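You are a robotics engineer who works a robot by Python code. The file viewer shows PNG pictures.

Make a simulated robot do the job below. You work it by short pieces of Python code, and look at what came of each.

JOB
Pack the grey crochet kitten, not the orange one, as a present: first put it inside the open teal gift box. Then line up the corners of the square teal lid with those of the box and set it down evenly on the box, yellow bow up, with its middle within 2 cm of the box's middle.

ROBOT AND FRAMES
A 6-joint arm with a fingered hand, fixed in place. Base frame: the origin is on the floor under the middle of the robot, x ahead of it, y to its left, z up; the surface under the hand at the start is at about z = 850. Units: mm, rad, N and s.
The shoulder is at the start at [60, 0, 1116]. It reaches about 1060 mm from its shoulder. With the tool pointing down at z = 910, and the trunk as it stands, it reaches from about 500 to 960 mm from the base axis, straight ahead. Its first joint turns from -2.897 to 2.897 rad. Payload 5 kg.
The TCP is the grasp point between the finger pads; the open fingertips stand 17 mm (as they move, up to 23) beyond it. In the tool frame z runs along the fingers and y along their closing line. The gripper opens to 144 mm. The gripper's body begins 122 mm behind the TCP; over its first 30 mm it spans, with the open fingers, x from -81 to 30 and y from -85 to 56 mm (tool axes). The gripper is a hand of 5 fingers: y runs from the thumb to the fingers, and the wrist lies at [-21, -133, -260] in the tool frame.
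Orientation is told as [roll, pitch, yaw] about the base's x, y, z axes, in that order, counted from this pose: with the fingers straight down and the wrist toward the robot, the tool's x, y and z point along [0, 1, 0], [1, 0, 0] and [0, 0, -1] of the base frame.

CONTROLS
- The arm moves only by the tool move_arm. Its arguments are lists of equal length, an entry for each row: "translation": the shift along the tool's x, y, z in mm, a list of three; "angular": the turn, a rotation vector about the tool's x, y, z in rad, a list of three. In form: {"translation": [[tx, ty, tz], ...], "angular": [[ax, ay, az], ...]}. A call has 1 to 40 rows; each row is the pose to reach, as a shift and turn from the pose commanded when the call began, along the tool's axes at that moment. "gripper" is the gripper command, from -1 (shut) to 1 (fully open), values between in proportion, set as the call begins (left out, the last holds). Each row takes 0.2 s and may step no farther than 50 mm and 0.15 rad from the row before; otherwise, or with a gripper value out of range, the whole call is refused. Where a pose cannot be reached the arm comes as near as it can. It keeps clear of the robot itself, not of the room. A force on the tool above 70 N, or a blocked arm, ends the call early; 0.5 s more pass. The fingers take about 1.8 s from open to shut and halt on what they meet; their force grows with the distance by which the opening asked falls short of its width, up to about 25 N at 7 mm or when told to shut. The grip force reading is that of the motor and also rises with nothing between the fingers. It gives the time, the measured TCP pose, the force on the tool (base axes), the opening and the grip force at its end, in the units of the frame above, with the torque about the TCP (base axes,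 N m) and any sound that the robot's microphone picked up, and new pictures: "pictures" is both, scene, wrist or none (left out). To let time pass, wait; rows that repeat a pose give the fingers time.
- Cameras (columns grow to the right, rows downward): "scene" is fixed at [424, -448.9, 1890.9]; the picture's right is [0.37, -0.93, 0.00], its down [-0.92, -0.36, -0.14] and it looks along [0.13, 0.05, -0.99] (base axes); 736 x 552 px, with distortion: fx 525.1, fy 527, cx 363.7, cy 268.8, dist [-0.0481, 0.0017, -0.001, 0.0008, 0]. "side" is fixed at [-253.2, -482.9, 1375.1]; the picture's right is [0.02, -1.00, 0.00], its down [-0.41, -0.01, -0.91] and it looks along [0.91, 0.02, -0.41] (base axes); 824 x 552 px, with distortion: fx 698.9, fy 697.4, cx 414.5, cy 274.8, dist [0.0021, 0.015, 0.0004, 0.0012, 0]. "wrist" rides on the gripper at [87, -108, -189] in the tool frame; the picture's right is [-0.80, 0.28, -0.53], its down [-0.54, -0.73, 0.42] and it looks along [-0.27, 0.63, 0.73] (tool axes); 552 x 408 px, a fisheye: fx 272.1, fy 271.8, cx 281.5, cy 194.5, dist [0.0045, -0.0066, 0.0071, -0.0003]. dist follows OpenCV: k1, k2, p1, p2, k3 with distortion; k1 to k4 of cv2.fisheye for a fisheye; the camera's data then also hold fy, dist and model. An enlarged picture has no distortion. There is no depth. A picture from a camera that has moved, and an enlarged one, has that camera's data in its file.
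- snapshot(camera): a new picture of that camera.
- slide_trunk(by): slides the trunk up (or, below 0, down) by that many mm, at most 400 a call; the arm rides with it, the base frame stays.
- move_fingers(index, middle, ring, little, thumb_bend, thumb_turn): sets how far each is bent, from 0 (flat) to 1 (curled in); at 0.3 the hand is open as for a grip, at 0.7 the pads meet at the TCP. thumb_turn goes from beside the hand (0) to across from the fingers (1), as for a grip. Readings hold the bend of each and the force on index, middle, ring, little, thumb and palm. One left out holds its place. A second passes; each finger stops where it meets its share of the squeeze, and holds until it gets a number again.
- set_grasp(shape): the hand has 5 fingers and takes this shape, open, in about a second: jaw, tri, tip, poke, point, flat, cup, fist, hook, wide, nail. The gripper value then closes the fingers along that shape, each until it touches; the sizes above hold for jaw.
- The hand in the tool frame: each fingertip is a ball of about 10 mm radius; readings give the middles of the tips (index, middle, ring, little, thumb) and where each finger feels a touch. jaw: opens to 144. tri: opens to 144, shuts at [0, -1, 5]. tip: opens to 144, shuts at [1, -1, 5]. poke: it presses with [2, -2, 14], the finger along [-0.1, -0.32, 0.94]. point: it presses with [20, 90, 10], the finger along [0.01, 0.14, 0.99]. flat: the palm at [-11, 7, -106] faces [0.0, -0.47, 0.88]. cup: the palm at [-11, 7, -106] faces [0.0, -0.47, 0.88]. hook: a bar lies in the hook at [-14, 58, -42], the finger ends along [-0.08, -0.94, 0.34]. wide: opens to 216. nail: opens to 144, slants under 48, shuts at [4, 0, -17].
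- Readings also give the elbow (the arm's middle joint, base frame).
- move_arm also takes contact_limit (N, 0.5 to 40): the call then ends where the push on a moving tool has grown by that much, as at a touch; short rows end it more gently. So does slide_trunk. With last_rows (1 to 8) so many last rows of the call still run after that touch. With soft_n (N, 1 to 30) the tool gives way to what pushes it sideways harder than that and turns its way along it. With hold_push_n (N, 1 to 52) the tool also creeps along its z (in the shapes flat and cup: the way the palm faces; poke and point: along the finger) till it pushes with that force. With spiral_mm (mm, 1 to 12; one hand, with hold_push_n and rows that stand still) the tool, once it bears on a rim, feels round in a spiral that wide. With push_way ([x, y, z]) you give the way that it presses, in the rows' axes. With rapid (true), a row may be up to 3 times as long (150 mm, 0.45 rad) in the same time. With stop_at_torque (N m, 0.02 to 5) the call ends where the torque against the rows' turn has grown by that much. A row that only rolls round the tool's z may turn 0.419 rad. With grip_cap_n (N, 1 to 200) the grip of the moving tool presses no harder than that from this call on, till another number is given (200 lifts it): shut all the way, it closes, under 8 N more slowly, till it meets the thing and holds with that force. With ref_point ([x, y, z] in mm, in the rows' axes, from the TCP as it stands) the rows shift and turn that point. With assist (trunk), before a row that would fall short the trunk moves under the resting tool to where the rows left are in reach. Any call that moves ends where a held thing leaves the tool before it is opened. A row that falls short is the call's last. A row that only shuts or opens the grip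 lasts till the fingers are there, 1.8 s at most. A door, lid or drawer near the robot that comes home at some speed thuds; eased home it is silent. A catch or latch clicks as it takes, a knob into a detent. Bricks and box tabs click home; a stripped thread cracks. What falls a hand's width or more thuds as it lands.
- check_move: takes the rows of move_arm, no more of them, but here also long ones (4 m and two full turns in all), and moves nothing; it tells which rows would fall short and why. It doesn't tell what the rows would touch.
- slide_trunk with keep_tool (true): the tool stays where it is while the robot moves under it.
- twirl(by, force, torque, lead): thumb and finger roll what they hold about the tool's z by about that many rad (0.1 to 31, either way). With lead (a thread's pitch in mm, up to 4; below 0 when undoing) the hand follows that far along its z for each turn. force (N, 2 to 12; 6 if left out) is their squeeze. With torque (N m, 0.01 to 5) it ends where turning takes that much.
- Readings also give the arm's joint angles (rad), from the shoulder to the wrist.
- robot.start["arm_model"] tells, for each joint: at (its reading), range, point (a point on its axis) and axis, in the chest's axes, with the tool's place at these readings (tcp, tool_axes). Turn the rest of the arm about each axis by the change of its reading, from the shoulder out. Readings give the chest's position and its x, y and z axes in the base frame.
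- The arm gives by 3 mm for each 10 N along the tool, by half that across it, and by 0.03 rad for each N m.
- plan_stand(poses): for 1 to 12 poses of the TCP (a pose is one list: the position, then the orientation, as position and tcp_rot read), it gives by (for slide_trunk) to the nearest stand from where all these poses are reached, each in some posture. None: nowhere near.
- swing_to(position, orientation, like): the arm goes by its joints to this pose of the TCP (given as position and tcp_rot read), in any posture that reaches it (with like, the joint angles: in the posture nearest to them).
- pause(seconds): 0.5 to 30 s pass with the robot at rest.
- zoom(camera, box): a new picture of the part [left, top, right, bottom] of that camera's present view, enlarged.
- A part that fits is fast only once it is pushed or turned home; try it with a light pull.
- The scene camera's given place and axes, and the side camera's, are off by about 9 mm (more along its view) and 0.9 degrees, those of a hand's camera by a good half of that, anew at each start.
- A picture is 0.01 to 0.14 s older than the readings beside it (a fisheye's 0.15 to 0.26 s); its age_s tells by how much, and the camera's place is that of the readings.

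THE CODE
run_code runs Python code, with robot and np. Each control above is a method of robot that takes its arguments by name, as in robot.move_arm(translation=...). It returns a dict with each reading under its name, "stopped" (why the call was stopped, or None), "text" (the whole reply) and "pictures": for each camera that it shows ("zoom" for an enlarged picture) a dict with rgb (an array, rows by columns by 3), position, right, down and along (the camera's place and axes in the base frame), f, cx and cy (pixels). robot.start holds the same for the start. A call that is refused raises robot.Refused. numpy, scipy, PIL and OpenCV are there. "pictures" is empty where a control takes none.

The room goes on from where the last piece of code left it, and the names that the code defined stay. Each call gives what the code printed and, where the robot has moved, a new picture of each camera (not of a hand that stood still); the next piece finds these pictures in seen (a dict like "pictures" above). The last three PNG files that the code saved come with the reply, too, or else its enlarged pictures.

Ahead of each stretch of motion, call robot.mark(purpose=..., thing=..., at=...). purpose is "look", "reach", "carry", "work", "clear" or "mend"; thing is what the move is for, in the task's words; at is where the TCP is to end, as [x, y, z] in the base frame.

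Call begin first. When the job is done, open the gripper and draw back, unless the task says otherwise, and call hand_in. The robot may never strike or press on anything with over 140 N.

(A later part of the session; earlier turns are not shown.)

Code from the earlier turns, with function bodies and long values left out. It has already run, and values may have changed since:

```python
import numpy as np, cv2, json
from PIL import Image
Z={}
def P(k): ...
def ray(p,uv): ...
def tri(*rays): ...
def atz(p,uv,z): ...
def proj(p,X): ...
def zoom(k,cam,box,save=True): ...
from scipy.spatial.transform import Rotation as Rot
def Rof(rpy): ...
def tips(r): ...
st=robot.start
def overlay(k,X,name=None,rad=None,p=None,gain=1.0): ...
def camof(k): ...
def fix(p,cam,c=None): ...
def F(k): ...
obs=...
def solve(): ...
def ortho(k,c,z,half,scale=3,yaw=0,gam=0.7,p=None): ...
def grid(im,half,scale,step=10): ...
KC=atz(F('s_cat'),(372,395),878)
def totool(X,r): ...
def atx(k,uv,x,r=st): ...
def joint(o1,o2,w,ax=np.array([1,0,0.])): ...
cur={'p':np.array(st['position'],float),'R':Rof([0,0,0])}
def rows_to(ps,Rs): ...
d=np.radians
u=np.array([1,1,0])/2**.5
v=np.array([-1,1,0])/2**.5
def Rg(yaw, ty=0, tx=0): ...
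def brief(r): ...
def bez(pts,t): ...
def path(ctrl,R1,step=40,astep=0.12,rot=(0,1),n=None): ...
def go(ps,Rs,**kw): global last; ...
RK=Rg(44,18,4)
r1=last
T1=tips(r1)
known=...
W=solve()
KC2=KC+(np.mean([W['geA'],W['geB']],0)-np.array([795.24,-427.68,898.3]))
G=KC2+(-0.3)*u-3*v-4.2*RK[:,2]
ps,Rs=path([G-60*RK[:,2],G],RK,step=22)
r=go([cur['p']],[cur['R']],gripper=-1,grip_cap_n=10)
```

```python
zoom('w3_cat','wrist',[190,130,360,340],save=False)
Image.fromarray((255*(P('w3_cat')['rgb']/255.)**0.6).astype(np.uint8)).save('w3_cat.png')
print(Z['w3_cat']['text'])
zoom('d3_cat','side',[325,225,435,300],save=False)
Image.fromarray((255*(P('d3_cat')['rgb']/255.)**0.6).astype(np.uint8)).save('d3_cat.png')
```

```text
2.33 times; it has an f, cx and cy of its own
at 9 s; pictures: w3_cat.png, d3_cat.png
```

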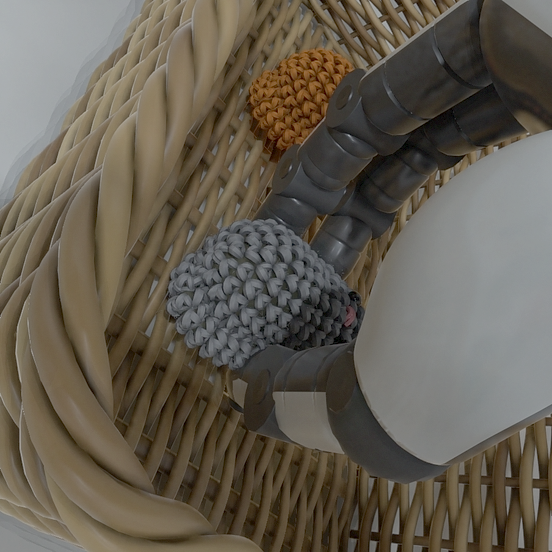

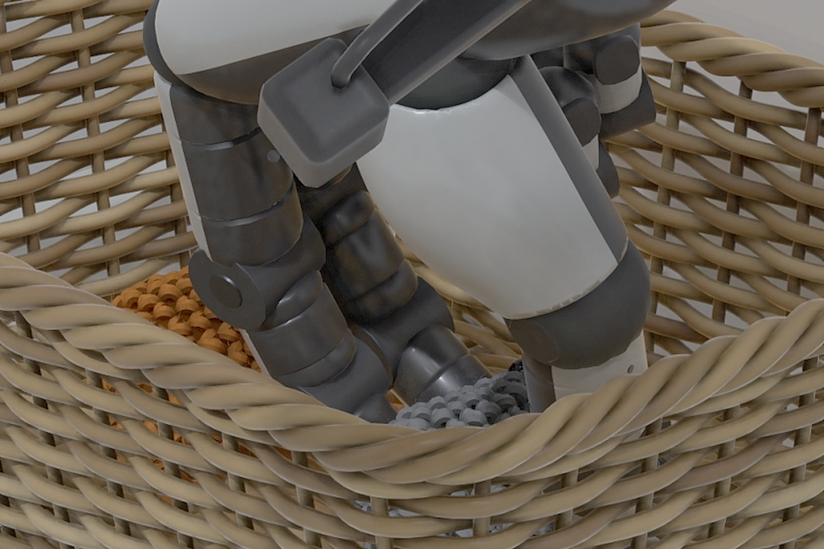

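```python
r=robot.pause(seconds=0.5);print(r['text']);r3=r
```

```text
time: 9.2
position: [784.8, -418.1, 881.4]
tcp_rot: [-0.313, -0.065, 0.787]
force: [-0.1, -0.2, 1.3]
mean force: [0.55, 0.44, 0.84]
wrist_torque: [0.02, 0.01, 0.02]
opening: 25.6
grasp_force: 10.8
shape: tri
bend: [0.65, 0.65, 0.95, 0.96, 0.57, 1.0]
finger forces: [0.0, 0.0, 0.1, 0.0, 0.0, 0.0]
fingertips: [[13.1, 17.9, 6.2], [-11.9, 17.8, 6.8], [-34.4, -9.7, -78.9], [-52.3, -10.4, -87.5], [0.3, -35.9, 4.8]]
joint angles: [0.696, 1.204, 0.0, 0.649, 0.459, 1.241, -2.253]
elbow: [323.6, -222.3, 1206.2]
trunk travel left (down, up): [-525.0, 65.0]
chest position: [1.7, -2.4, 1115.7]
chest axes: [[1.0, 0.0, -0.0015], [0.0, 1.0, 0.001], [0.0015, -0.001, 1.0]]
at 9 s; pictures: scene, wrist, side
```

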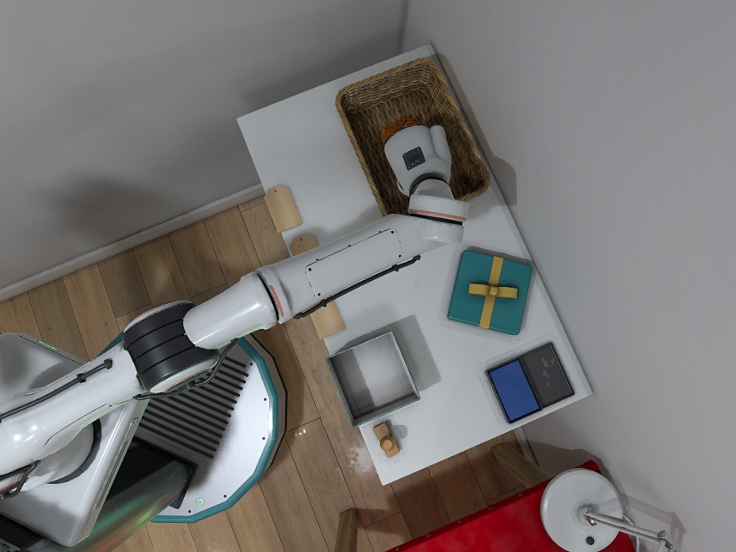

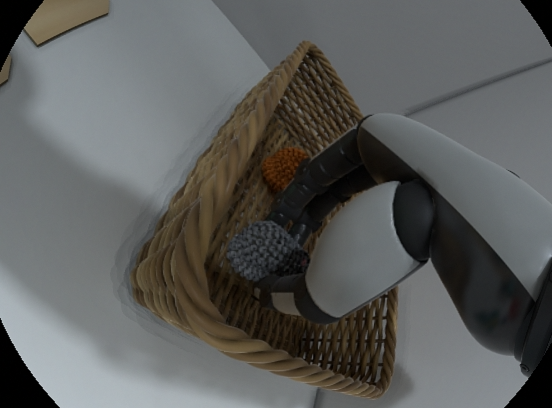

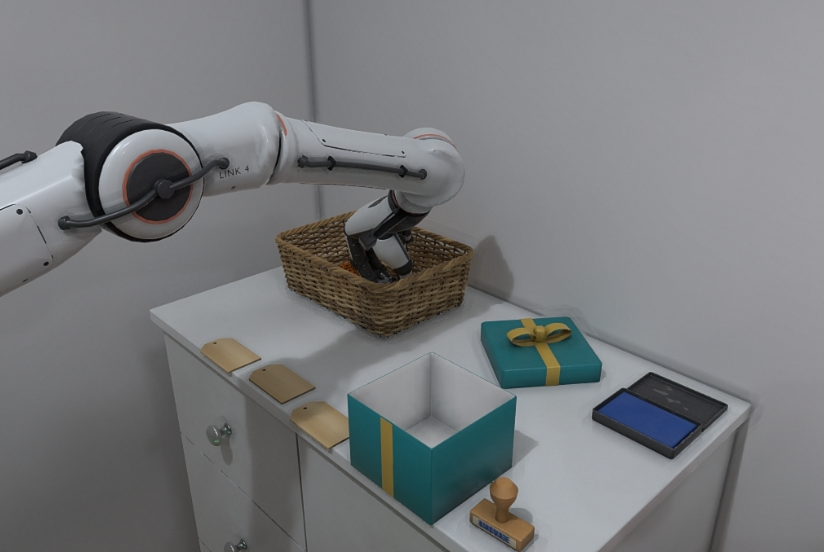

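```python
B=np.array([W[n] for n in ['bL','bF','bR','bN']]);BC=B.mean(0)
RB=Rg(0)
OB=np.array([BC[0],BC[1]+3,1005])
ps,Rs=path([cur['p']-190*RK[:,2],cur['p']-230*RK[:,2],OB+[30,5,70],OB],RB,step=42,rot=(0.2,0.92))
for p in ps: print(p, 'u,v',round((p-KC)@u),round((p-KC)@v))
print(robot.check_move(**rows_to(ps,Rs))['text'][:200])
```

```text
[ 782.57 -415.9   890.5 ] u,v -1 3
[ 778.46 -413.25  905.08] u,v -2 7
[ 772.74 -409.78  924.57] u,v -3 14
[ 764.97 -405.73  948.5 ] u,v -6 22
[ 754.03 -401.69  975.98] u,v -11 33
[ 737.59 -398.83 1005.1 ] u,v -21 46
[ 712.73 -399.04 1031.84] u,v -38 64
[ 679.51 -403.53 1051.22] u,v -65 84
[ 641.68 -411.38 1062.21] u,v -97 105
[ 602.46 -421.07 1066.82] u,v -132 126
[ 563.63 -431.54 1067.  ] u,v -167 146
[ 526.34 -442.08 1064.03] u,v -200 165
[ 491.52 -452.18 1058.73] u,v -232 183
[ 459.99 -461.44 1051.64] u,v -261 198
[ 432.53 -469.51 1043.17] u,v -286 212
[ 409.85 -476.11 1033.64] u,v -307 224
[ 392.64 -480.97 1023.43] u,v -323 232
[ 381.51 -483.89 1013.3 ] u,v -332 238
[ 376.3  -485.03 1005.  ] u,v -337 241
every row is in reach
fingertips at the last pose, as now bent (base frame): [[392.0, -472.0, 999.0], [393.0, -497.0, 999.0], [366.0, -520.0, 1087.0], [365.0, -536.0, 1096.0], [343.0, -485.0, 1001.0]]
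at 9 s; pictures: scene, wrist, side
```

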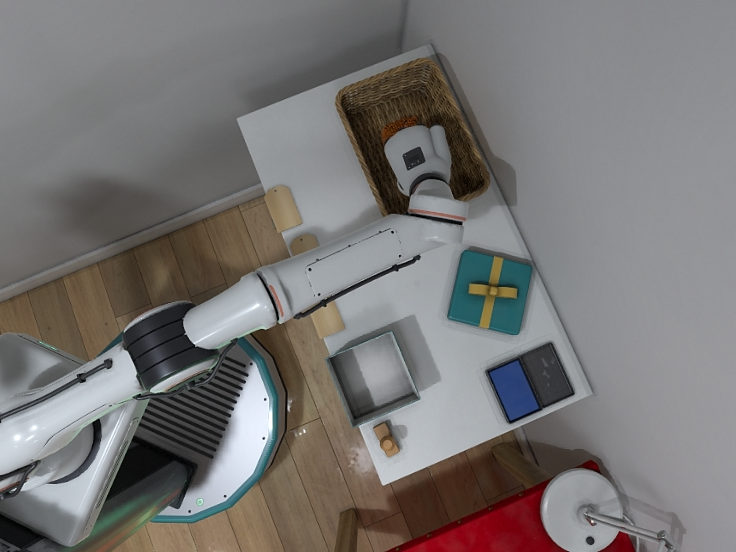

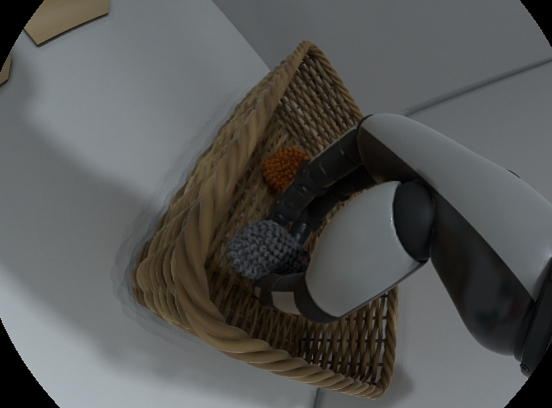

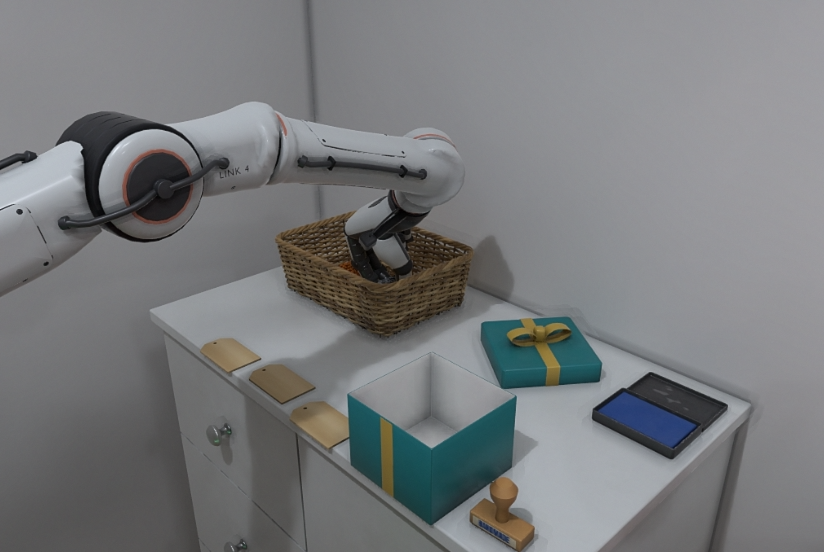

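```python
robot.mark(purpose='carry',thing='grey crochet kitten',at=[float(BC[0]),float(BC[1]+3),895.0])
r=go(ps,Rs);brief(r);r4=r
zoom('w4','wrist',[170,110,400,350],save=False)
zoom('d4','side',[320,170,560,420],save=False)
zoom('s4','scene',[300,290,450,440],save=False)
for k in ['w4','d4','s4']:
    Image.fromarray((255*(P(k)['rgb']/255.)**0.6).astype(np.uint8)).save(k+'.png')
```

```text
cmd [ 376.3  -485.03 1005.  ] err [-0.9   0.43 -1.6 ] rot err [-0.06  0.17 -0.23]
stopped : None
time : 14.4
position : [375.4, -484.6, 1003.4]
tcp_rot : [0.003, -0.001, 0.004]
force : [-0.8, -0.3, -0.4]
wrist_torque : [-0.01, -0.01, 0.01]
opening : 15.4
grasp_force : 9.4
bend : [0.66, 0.67, 1.0, 1.0, 0.6, 1.0]
finger forces : [0.0, 0.0, 0.0, 0.0, 0.0, 0.0]
fingertips : [[13.4, 14.1, 6.7], [-11.8, 14.1, 7.3], [-36.0, -5.7, -93.4], [-51.8, -8.2, -99.6], [-0.1, -31.9, 5.0]]
joint angles : [1.225, 0.36, 0.0, 1.726, 0.452, 1.133, -1.955]
elbow : [114.9, -149.2, 1434.8]
chest position : [-0.8, -2.4, 1115.5]
joints allow a turn about the tool's z of : [0.698, -1.047]
at 14 s; pictures: scene, wrist, side, w4.png, d4.png, s4.png
```

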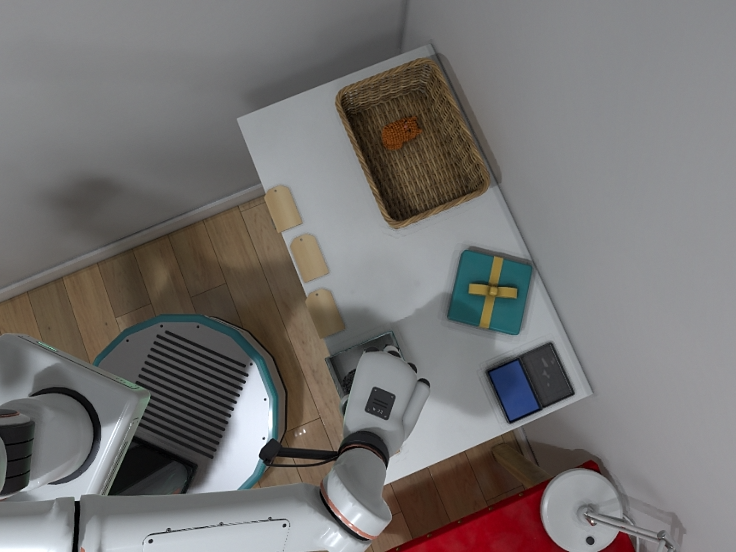

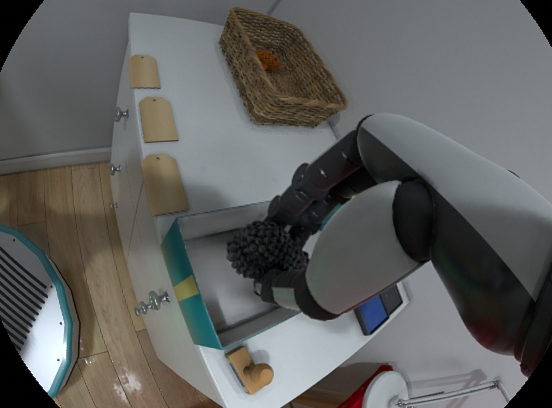

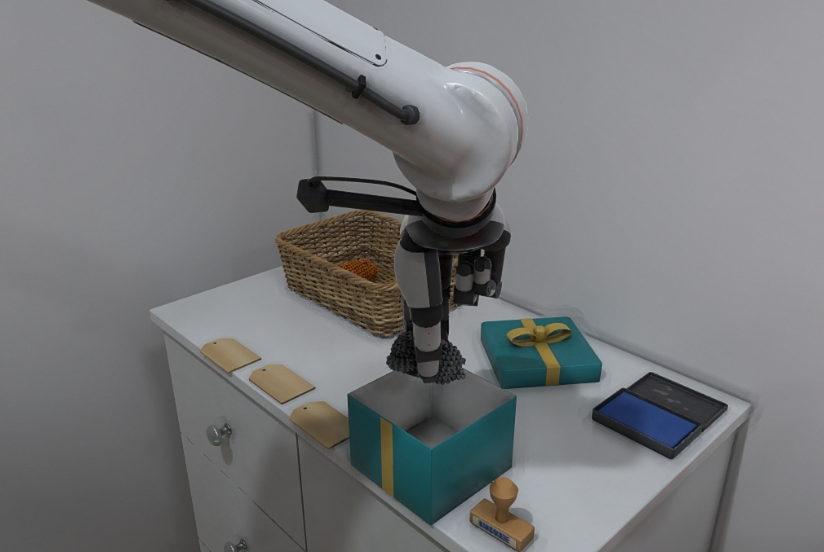

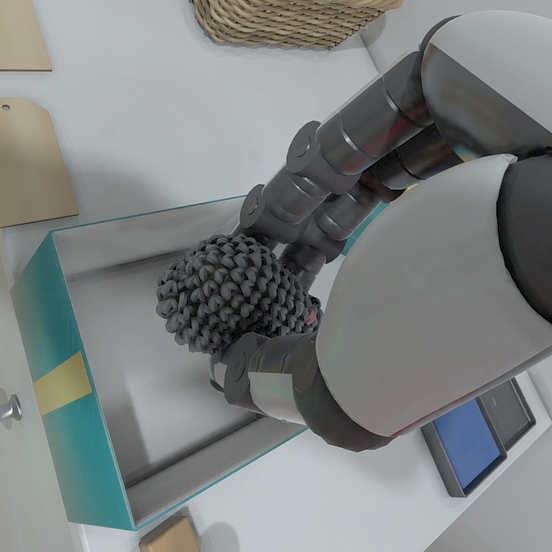

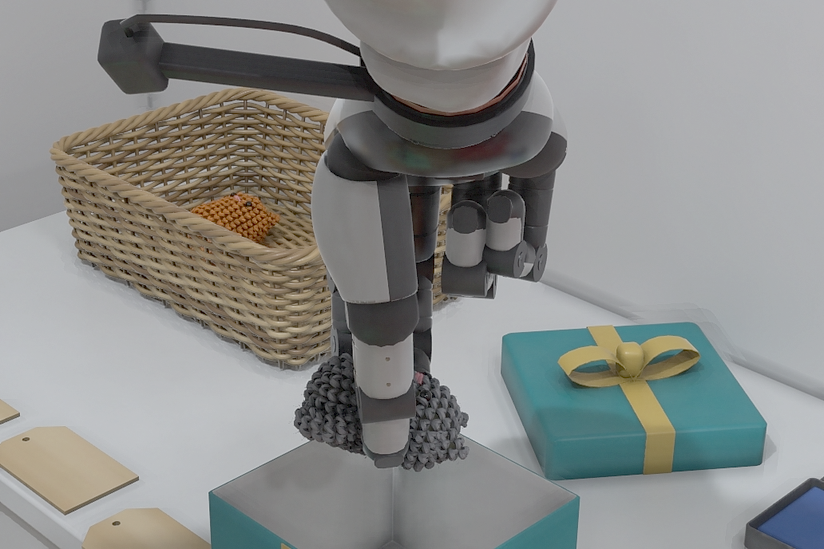

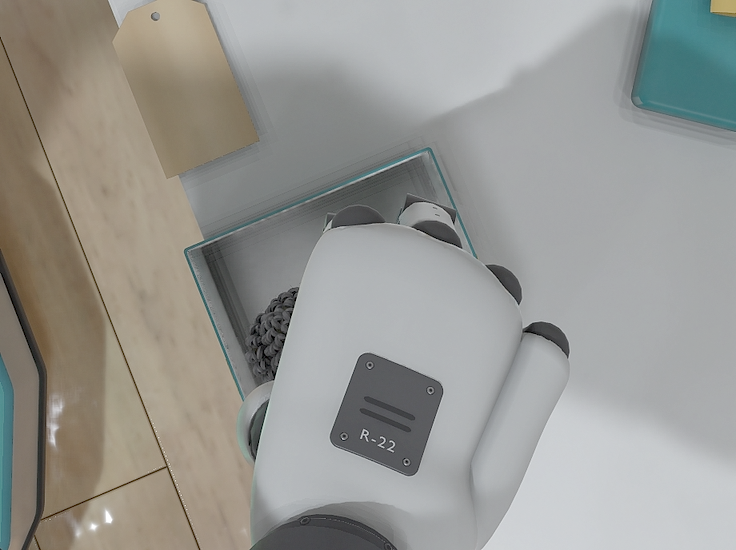

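```python
obs['bL']['w4']=(51,232);obs['bN']['w4']=(135,529);obs['h3']['w4']=(6,107)
W=solve()
B=np.array([W[n] for n in ['bL','bF','bR','bN']]);BC=B.mean(0);print(B,BC)
print('idx PIP',atx('w4',(303,146),28,r4),atx('w4',(303,146),30,r4),'DIP',atx('w4',(252,207),25,r4))
print('th IP',atx('w4',(240,368),15,r4),'MP',atx('w4',(306,378),20,r4))
def aty(k,uv,y,r):
    o,dd=ray(F(k),uv);R=Rof(r['tcp_rot']);o=totool(o,r)[0];dd=dd@R
    return o+dd*(y-o[1])/dd[1]
for y in (10,20,30,40): print(y,'little PIP cap',aty('d4',(540,264),y,r4),'ring PIP cap',aty('d4',(493,285),y,r4))
for y in (-10,0,10): print(y,'little DIP cap',aty('d4',(522,261),y,r4),'ring DIP',aty('d4',(465,280),y,r4))
for uv in [(294,420),(468,420),(468,452),(420,470),(330,355),(340,448)]: print('kitten',aty('d4',uv,-9,r4))
print('mid PIP (scene)',[atx('s4',(455,222),x,r4) for x in (-22,-25,-28)])
print('MCPs',[(atx('s4',(362,225),x,r4)) for x in (18,22)],[(atx('s4',(437,240),x,r4)) for x in (-8,-12)],[(atx('s4',(497,285),x,r4)) for x in (-34,-38)],[(atx('s4',(546,345),x,r4)) for x in (-60,-64)])
print('little MCP',tri(ray(F('s4'),(546,345)),ray(F('d4'),(540,150))))
print(totool(tri(ray(F('s4'),(546,345)),ray(F('d4'),(540,150)))[0],r4))
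```

```text
scene [ 4.49 -0.79 -3.09] [-0.1  -0.26 -1.35]
side [ 7.52 -3.65 -7.85] [-0.08 -0.3  -0.1 ]
wrist [-0.79  3.62  2.18] [ 0.09  0.28 -0.13]
rms 0.5585781550179139 2.621676608100443
[[ 376.12 -398.24  947.13]
 [ 468.1  -489.4   946.97]
 [ 377.03 -581.47  947.31]
 [ 284.96 -490.29  947.39]] [ 376.56 -489.85  947.2 ]
idx PIP [ 28.    31.51 -53.07] [ 30.    26.68 -57.68] DIP [ 25.    21.55 -17.11]
th IP [ 15.   -47.84 -34.56] MP [ 20.   -60.95 -81.46]
10 little PIP cap [-71.81  10.   -67.3 ] ring PIP cap [-50.42  10.   -56.03]
20 little PIP cap [-72.89  20.   -62.45] ring PIP cap [-51.17  20.   -51.02]
30 little PIP cap [-73.97  30.   -57.61] ring PIP cap [-51.91  30.   -46.  ]
40 little PIP cap [-75.05  40.   -52.77] ring PIP cap [-52.66  40.   -40.98]
-10 little DIP cap [-61.49 -10.   -78.36] ring DIP [-36.15 -10.   -68.4 ]
0 little DIP cap [-62.43   0.   -73.54] ring DIP [-36.69   0.   -63.43]
10 little DIP cap [-63.38  10.   -68.72] ring DIP [-37.23  10.   -58.45]
kitten [42.73 -9.    7.78]
kitten [-39.99  -9.     6.25]
kitten [-40.58  -9.    24.14]
kitten [-17.78  -9.    34.82]
kitten [ 25.4  -9.  -27.9]
kitten [20.83 -9.   23.06]
mid PIP (scene) [array([-22.  ,  62.57, -60.56]), array([-25.  ,  63.16, -16.19]), array([-28.  ,  63.74,  28.18])]
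MCPs [array([  18.  ,   47.13, -218.35]), array([  22.  ,   48.23, -385.18])] [array([  -8.  ,   52.38, -216.77]), array([ -12.  ,   52.46, -152.78])] [array([ -34.  ,   46.07, -206.04]), array([ -38.  ,   45.75, -165.85])] [array([ -60.  ,   33.04, -187.5 ]), array([ -64.  ,   32.25, -157.62])]
little MCP (array([ 406.68, -555.13, 1119.05]), [0.7097153344819908, 0.7097153344821597])
[[ -70.31   31.11 -115.83]]
at 14 s; pictures: none, as the robot has not moved
```

```python
def cyl(c,w,r,n=20):
    a=np.linspace(0,2*np.pi,n,endpoint=False)
    return np.vstack([np.c_[np.full(n,c[0]+s*w),c[1]+r*np.cos(a),c[2]+r*np.sin(a)] for s in(-1,1)])
J={'iD':((13,22,-17),11.5,10.5),'iP':((16,31,-53),12.5,12),'mD':((-12,32,-14),11.5,10.5),'mP':((-12,54,-45),12.5,12),
   'tI':((2,-47,-33),13,12.5),'rP':((-39,18,-52),12,11.5),'rD':((-36,-10,-68),11,10),'lP':((-61,10,-68),11,10.5),'lD':((-52,-10,-79),10,9.5)}
def drawJ(k,r,J,name):
    p=F(k);im=(255*(p['rgb']/255.)**0.55).astype(np.uint8).copy();R=Rof(r['tcp_rot'])
    for n,(c,w,rr) in J.items():
        X=cyl(c,w,rr)@R.T+np.array(r['position']);uv=proj(p,X).round().astype(np.int32)
        col={'i':(255,0,0),'m':(0,255,0),'t':(0,0,255),'r':(255,255,0),'l':(255,0,255)}[n[0]]
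        cv2.polylines(im,[uv[:20],uv[20:]],True,col,1)
    Image.fromarray(im).save(name+'.png')
zoom('d4b','side',[375,235,525,395],save=False)
zoom('s4b','scene',[335,325,445,415],save=False)
zoom('w4b','wrist',[235,140,385,330],save=False)
for k in ['w4b','d4b','s4b']: drawJ(k,r4,J,k)
```

```text
at 14 s; pictures: w4b.png, d4b.png, s4b.png
```

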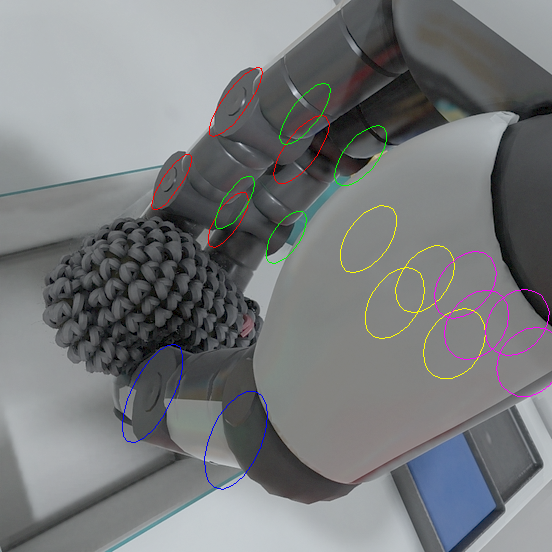

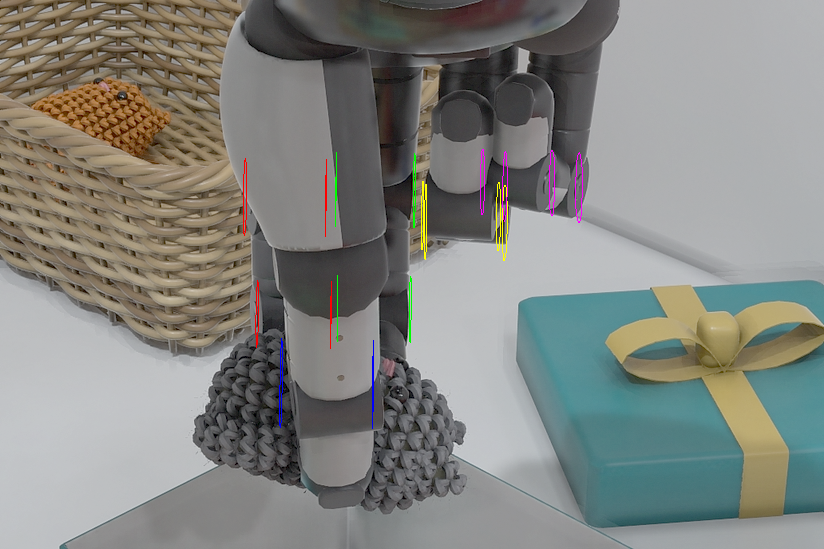

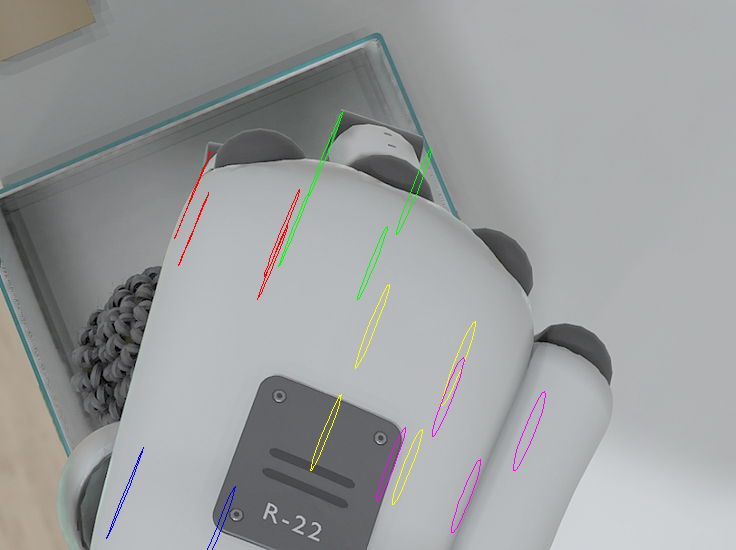

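```python
from scipy.optimize import minimize
sph=np.array([[np.cos(a)*np.cos(b),np.sin(a)*np.cos(b),np.sin(b)] for b in np.linspace(-1.3,1.3,7) for a in np.linspace(0,2*np.pi,16,endpoint=False)])
def caps(a,b,ra,rb,n=6): return np.vstack([np.array(a)*(1-t)+np.array(b)*t+sph*(ra*(1-t)+rb*t) for t in np.linspace(0,1,n)])
def hand(fy,ty):
    f=(fy-14)/29.;t=(-ty-32)/11.
    iT=(13,fy,6.5);iD=(13,22+34*f,-17);iP=(17,32+30*f,-53);iM=(20,35,-110)
    mT=(-12,fy,7);mD=(-12,32+30*f,-14);mP=(-11,55+22*f,-45-8*f);mM=(-12,50,-108)
    tT=(0,ty,5);tI=(1,-46-4.5*t,-33+3*t);tM=(4,-60-4*min(t,1.3),-80);tC=(8,-45,-110)
    Q=[cyl(iD,11.5,10.5),cyl(iP,12.5,12),cyl(mD,11.5,10.5),cyl(mP,12.5,12),cyl(tI,13,12.5)]
    Q+=[cyl(*J[k]) for k in ['rP','rD','lP','lD']]
    Q+=[caps(iT,iD,10,10),caps(iD,iP,10.5,11),caps(iP,iM,11,13),caps(mT,mD,10,10),caps(mD,mP,10.5,11),caps(mP,mM,11,13),
        caps(tT,tI,11,11),caps(tI,tM,12,14),caps(tM,tC,16,24),caps(J['rP'][0],(-38,44,-110),11,13),caps(J['lP'][0],(-68,31,-116),10,12)]
    return np.vstack(Q)
kit=np.vstack([caps((21,-9,-2),(-20,-9,11),23,22),caps((30,-32,0),(12,-32,5),8,8),caps((-37,6,22),(-37,-24,22),5,5)])
HALF=62.5;ZR=947.5
byaw=np.mean([(np.arctan2(*(B[i]-B[i-1])[1::-1])-d(45)+np.pi/4)%(np.pi/2)-np.pi/4 for i in range(4)])+d(45);print(np.degrees(byaw))
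Rb=Rot.from_euler('z',byaw).as_matrix()
def clear(X):
    L=(X-[BC[0],BC[1],0])@Rb
    m=HALF-np.abs(L[:,:2]).max(1);h=L[:,2]-ZR
    return np.where(h<=0,m,np.where(m>0,np.hypot(m,h),h)).min()
def pose(x,drop):
    R=Rg(x[2],x[3],x[4]);z=852+drop-(kit@R.T)[:,2].min()
    return np.array([BC[0]+x[0],BC[1]+x[1],z]),R
for nm,op in [('thumb',(14,-57)),('mixed',(22,-49)),('sym',(35,-35))]:
    H=np.vstack([hand(14,-32),hand(*op),kit])
    for drop in (0,8,16):
        def cost(x):
            p,R=pose(x,drop);return -clear(H@R.T+p)+0.0015*(x[2]**2+x[3]**2+x[4]**2)
        best=min((minimize(cost,x0,method='Nelder-Mead',options=dict(initial_simplex=np.vstack([x0,x0+5*np.eye(5)]),maxfev=700,xatol=.2,fatol=.03)) for x0 in [np.array([0,3,0,0,0.]),np.array([10,3,0,0,15.]),np.array([0,3,-10,5,5.])]),key=lambda s:s.fun)
        p,R=pose(best.x,drop);print(nm,drop,best.x,p,'clear',round(clear(H@R.T+p),1))
```

```text
45.28119975646502
thumb 0 [-1.28 -4.66  6.09 11.75 -5.72] [ 375.28 -494.51  879.74] clear 3.2
thumb 8 [ 0.21  3.48  6.05  2.38 -0.67] [ 376.76 -486.37  891.49] clear 5.2
thumb 16 [ 6.18  9.03  7.38 -4.63  7.5 ] [ 382.74 -480.82  903.49] clear 6.7
mixed 0 [-5.22  2.81  3.64  0.63 -1.15] [ 371.34 -487.03  883.92] clear 1.7
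mixed 8 [-3.52  5.76  6.56 -1.8   1.77] [ 373.04 -484.09  893.33] clear 4.2
mixed 16 [ 9.77  5.54  7.04 -0.21 11.19] [ 386.33 -484.31  902.55] clear 6.4
sym 0 [-6.25  2.32  5.32 -0.46  5.37] [ 370.3  -487.52  885.61] clear 0.2
sym 8 [-5.46  6.88  5.4  -4.01  6.46] [ 371.1  -482.96  895.09] clear 2.2
sym 16 [-4.14  4.7   5.56 -2.25  6.69] [ 372.42 -485.15  902.51] clear 4.8
at 14 s; pictures: none, as the robot has not moved
```

```python
H=np.vstack([hand(14,-32),hand(14,-57),kit])
def cost(x):
    p,R=pose(x,9);return -clear(H@R.T+p)+0.003*(x[2]**2+x[3]**2+x[4]**2)
x0=np.array([1,4,6,1,0.]);s=minimize(cost,x0,method='Nelder-Mead',options=dict(initial_simplex=np.vstack([x0,x0+2*np.eye(5)]),maxfev=700,xatol=.1,fatol=.02))
PB,RB=pose(s.x,9);print(s.x,PB,clear(H@RB.T+PB),[round(clear(H@RB.T+PB+[0,0,h]),1) for h in range(0,100,10)])
cur['p']=np.array(last['position'],float);cur['R']=Rof(last['tcp_rot'])
robot.mark(purpose='carry',thing='grey crochet kitten',at=PB.tolist())
ps,Rs=path([PB+[0,0,65],PB+[0,0,32]],RB,step=22,rot=(0,0.7))
r=go(ps,Rs);print(r['stopped'],r['force'])
if not r['stopped']:
    cur['p']=np.array(r['position'],float)
    ps=[cur['p']+(PB-cur['p'])*t for t in np.linspace(0,1,8)[1:]]
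    r=go(ps,[RB]*len(ps),contact_limit=4)
brief(r);r5=r
zoom('w5','wrist',[130,100,400,380],save=False)
zoom('d5','side',[320,290,560,530],save=False)
for k in ['w5','d5']:
    overlay(k,B,name=k,p=F(k),gain=1.5)
```

```text
[0.94 4.14 6.19 1.49 0.44] [ 377.49 -485.7   892.89] 5.405449761696801 [np.float64(5.4), np.float64(5.4), np.float64(5.4), np.float64(5.5), np.float64(7.9), np.float64(8.8), np.float64(9.7), np.float64(13.0), np.float64(18.7), np.float64(22.9)]
cmd [ 377.49 -485.7   924.89] err [ 0.81  0.   -0.49] rot err [-0.19 -0.06 -0.04]
None [-0.6, 0.2, -0.1]
cmd [ 377.49 -485.7   892.89] err [-1.39 -1.1   1.61] rot err [-0.19 -0.17 -0.04]
stopped : None
time : 17.9
position : [376.1, -486.8, 894.5]
tcp_rot : [-0.029, -0.011, 0.109]
force : [0.3, -0.4, 0.4]
wrist_torque : [-0.01, 0.0, 0.03]
opening : 15.4
grasp_force : 9.9
bend : [0.66, 0.67, 1.0, 1.0, 0.6, 1.0]
finger forces : [0.0, 0.0, 0.0, 0.0, 0.0, 0.0]
fingertips : [[13.4, 14.1, 6.7], [-11.8, 14.1, 7.3], [-36.0, -5.7, -93.4], [-51.8, -8.2, -99.6], [-0.1, -31.9, 5.0]]
joint angles : [1.227, 0.534, 0.0, 1.772, 0.62, 1.002, -2.222]
elbow : [132.4, -201.5, 1400.3]
chest position : [-0.8, -2.5, 1115.5]
joints allow a turn about the tool's z of : [1.047, -1.047]
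at 18 s; pictures: scene, wrist, side, w5.png, d5.png
```

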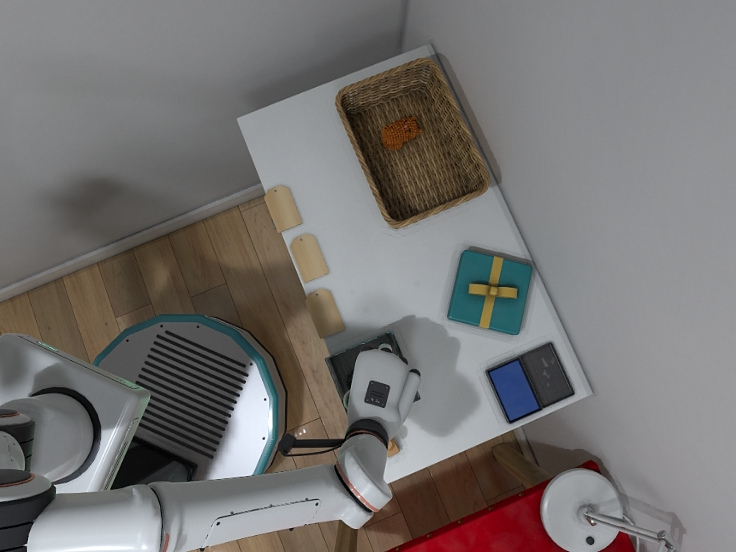

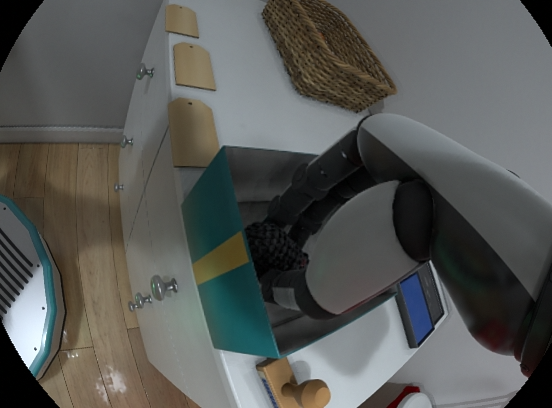

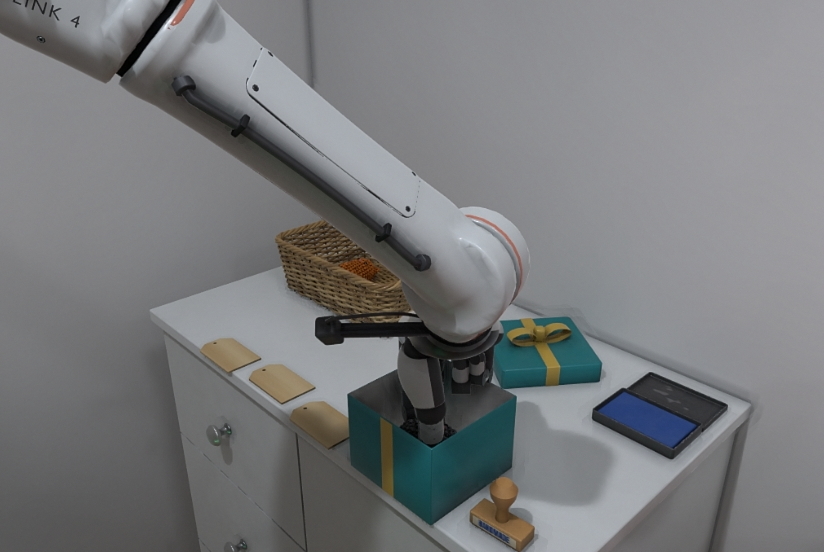

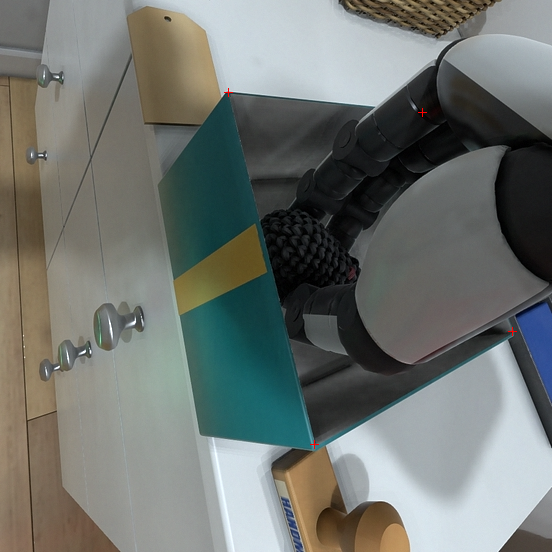

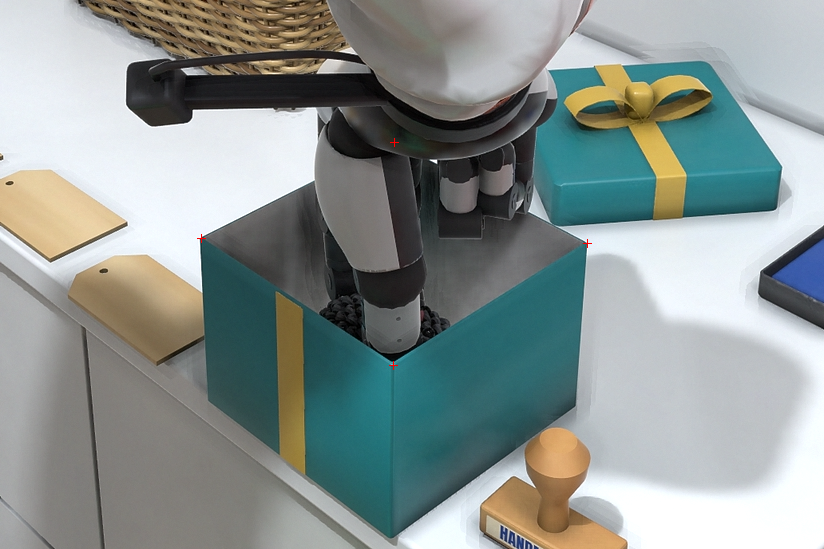

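```python
robot.mark(purpose='clear',thing='grey crochet kitten',at=[float(PB[0]),float(PB[1]),1000.0])
r=robot.move_fingers(index=0.65,middle=0.65,thumb_bend=0.46);brief(r);r6=r;last=r
zoom('w6','wrist',[190,130,380,340],save=False)
zoom('d6','side',[340,340,520,470],save=False)
for k in ['w6','d6']:
    overlay(k,B,name=k,p=F(k),gain=1.8)
```

```text
stopped : None
time : 19.2
position : [376.2, -487.0, 894.7]
tcp_rot : [-0.029, -0.011, 0.109]
force : [0.0, 0.2, -0.9]
wrist_torque : [0.0, -0.01, 0.0]
opening : 62.4
grasp_force : 0.1
bend : [0.64, 0.65, 1.0, 1.0, 0.48, 1.0]
finger forces : [0.0, 0.0, 0.1, 0.0, 0.0, 0.1]
fingertips : [[10.0, 21.3, 7.1], [-14.7, 18.8, 5.0], [-36.0, -5.7, -93.4], [-51.8, -8.2, -99.6], [-5.4, -55.5, 3.6]]
joint angles : [1.227, 0.534, 0.0, 1.77, 0.62, 1.002, -2.222]
elbow : [132.4, -201.5, 1400.3]
chest position : [-0.8, -2.5, 1115.5]
mean force : [-0.26, -0.1, 0.14]
at 19 s; pictures: scene, wrist, side, w6.png, d6.png
```

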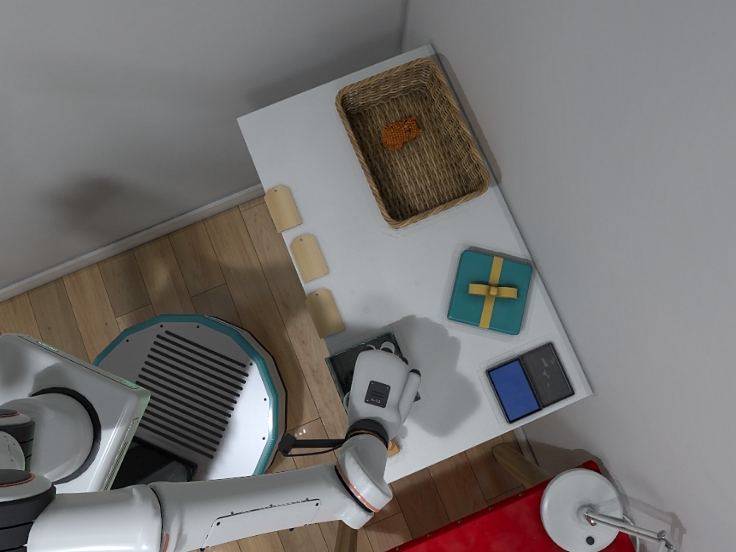

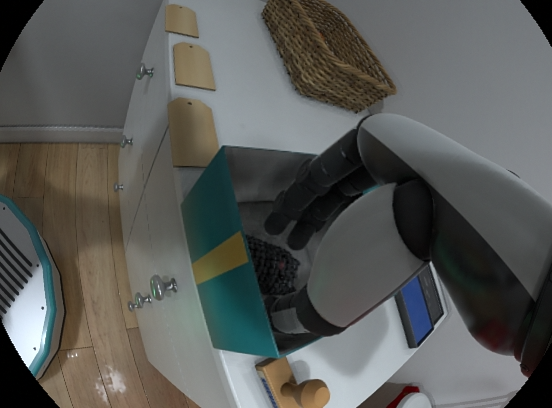

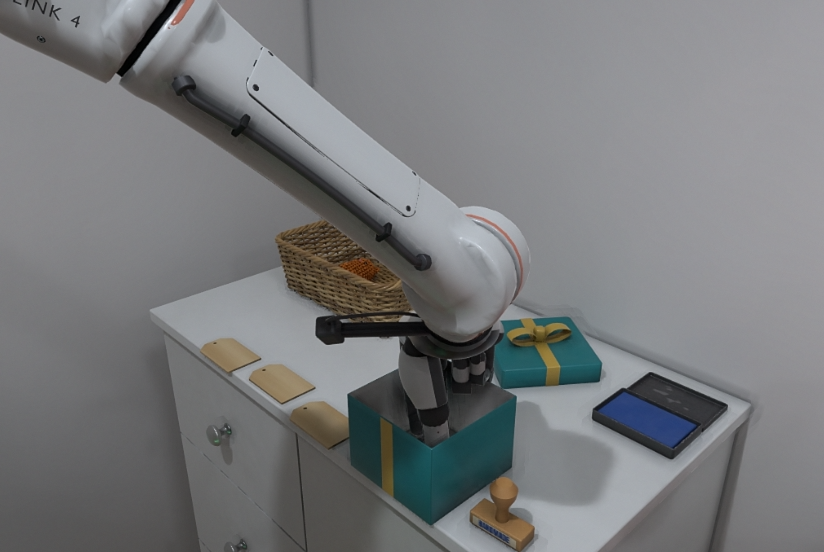

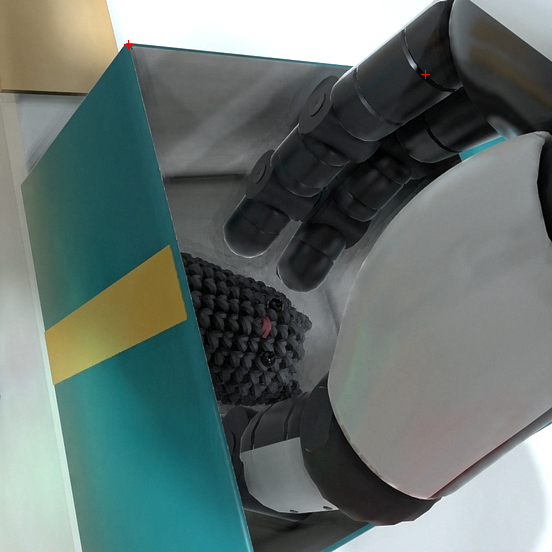

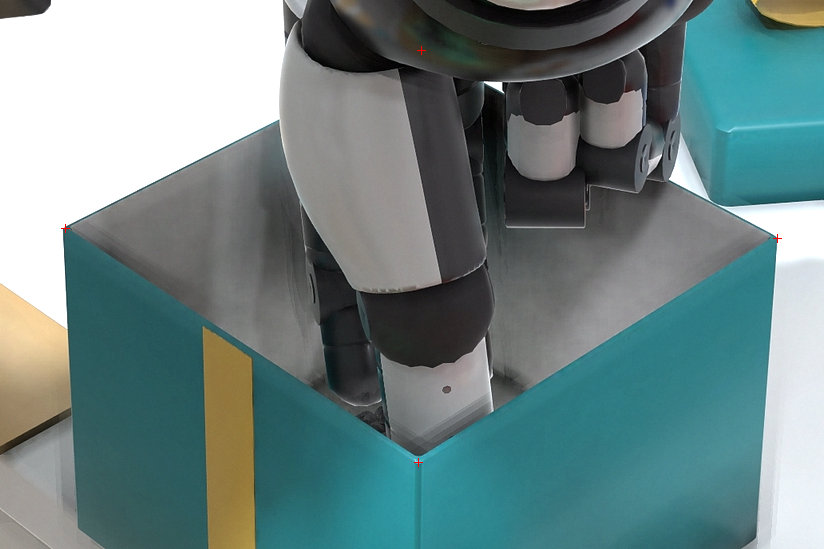

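```python
obs['bL']['w6']=(128,45)
obs['bL']['w5']=(229,94);obs['bN']['w5']=(313,449)
W=solve()
B=np.array([W[n] for n in ['bL','bF','bR','bN']]);BC=B.mean(0);print(B,BC)
print('stamp top',tri(ray(robot.start['pictures']['scene'] and fix(st['pictures']['scene'],'scene'),(390,446)),ray(F('d_box'),(596,418)),ray(F('w0_box'),(263,506))))
print('knot',tri(ray(F('s_lid'),(384,277)),ray(F('d_lid'),(396,147))))
for a,b in [((298,456),(429,473)),((389,104),(288,103)),((433,114),(352,99))]: print(tri(ray(F('s_lid'),a),ray(F('d_lid'),b)))
# lid outline fit
def rsq(c,yaw,half,z,rc=5,n=8):
    pts=[]
    for i,(sx,sy) in enumerate([(1,1),(-1,1),(-1,-1),(1,-1)]):
        for a in np.linspace(i*np.pi/2,(i+1)*np.pi/2,n): pts.append([sx*(half-rc)+rc*np.cos(a),sy*(half-rc)+rc*np.sin(a),0])
    return np.array(pts)@Rot.from_euler('z',yaw).as_matrix().T+[c[0],c[1],z]
LC=atz(F('s_lid'),(373,285),879);print(LC)
Image.fromarray(grid(ortho('s_lid',LC,879,100,4,d(8.6)),100,4)).save('o3.png')
Image.fromarray(grid(ortho('d_lid',LC,879,100,4,d(8.6)),100,4)).save('o4.png')
Image.fromarray(grid(ortho(None,LC,850,200,2,d(8.6),p=fix(st['pictures']['scene'],'scene')),200,2)).save('o5.png')
```

```text
scene [ 4.72 -1.09 -3.55] [-0.13 -0.27 -1.36]
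side [ 7.8  -3.47 -8.45] [-0.07 -0.32 -0.1 ]
wrist [-0.8   3.38  2.06] [ 0.05  0.27 -0.14]
rms 0.5893466524502811 2.637447677167088
[[ 375.97 -398.33  947.08]
 [ 467.88 -489.51  946.91]
 [ 376.8  -581.65  947.25]
 [ 284.47 -490.43  947.3 ]] [ 376.28 -489.98  947.14]
stamp top (array([ 276.85, -562.69,  909.96]), [4.451020858327246, 2.3488614283240623, 3.5761873171823275])
knot (array([ 614.34, -640.5 ,  903.1 ]), [0.4508571900082552, 0.45085719000834573])
(array([ 544.58, -643.95,  849.85]), [0.14218825541138025, 0.1421882554112966])
(array([ 683.61, -622.09,  878.6 ]), [0.0341913264977036, 0.03419132649764626])
(array([ 686.62, -639.79,  878.49]), [0.3068332459314438, 0.3068332459316442])
[ 614.35 -641.76  879.  ]
at 19 s; pictures: o3.png, o4.png, o5.png
```

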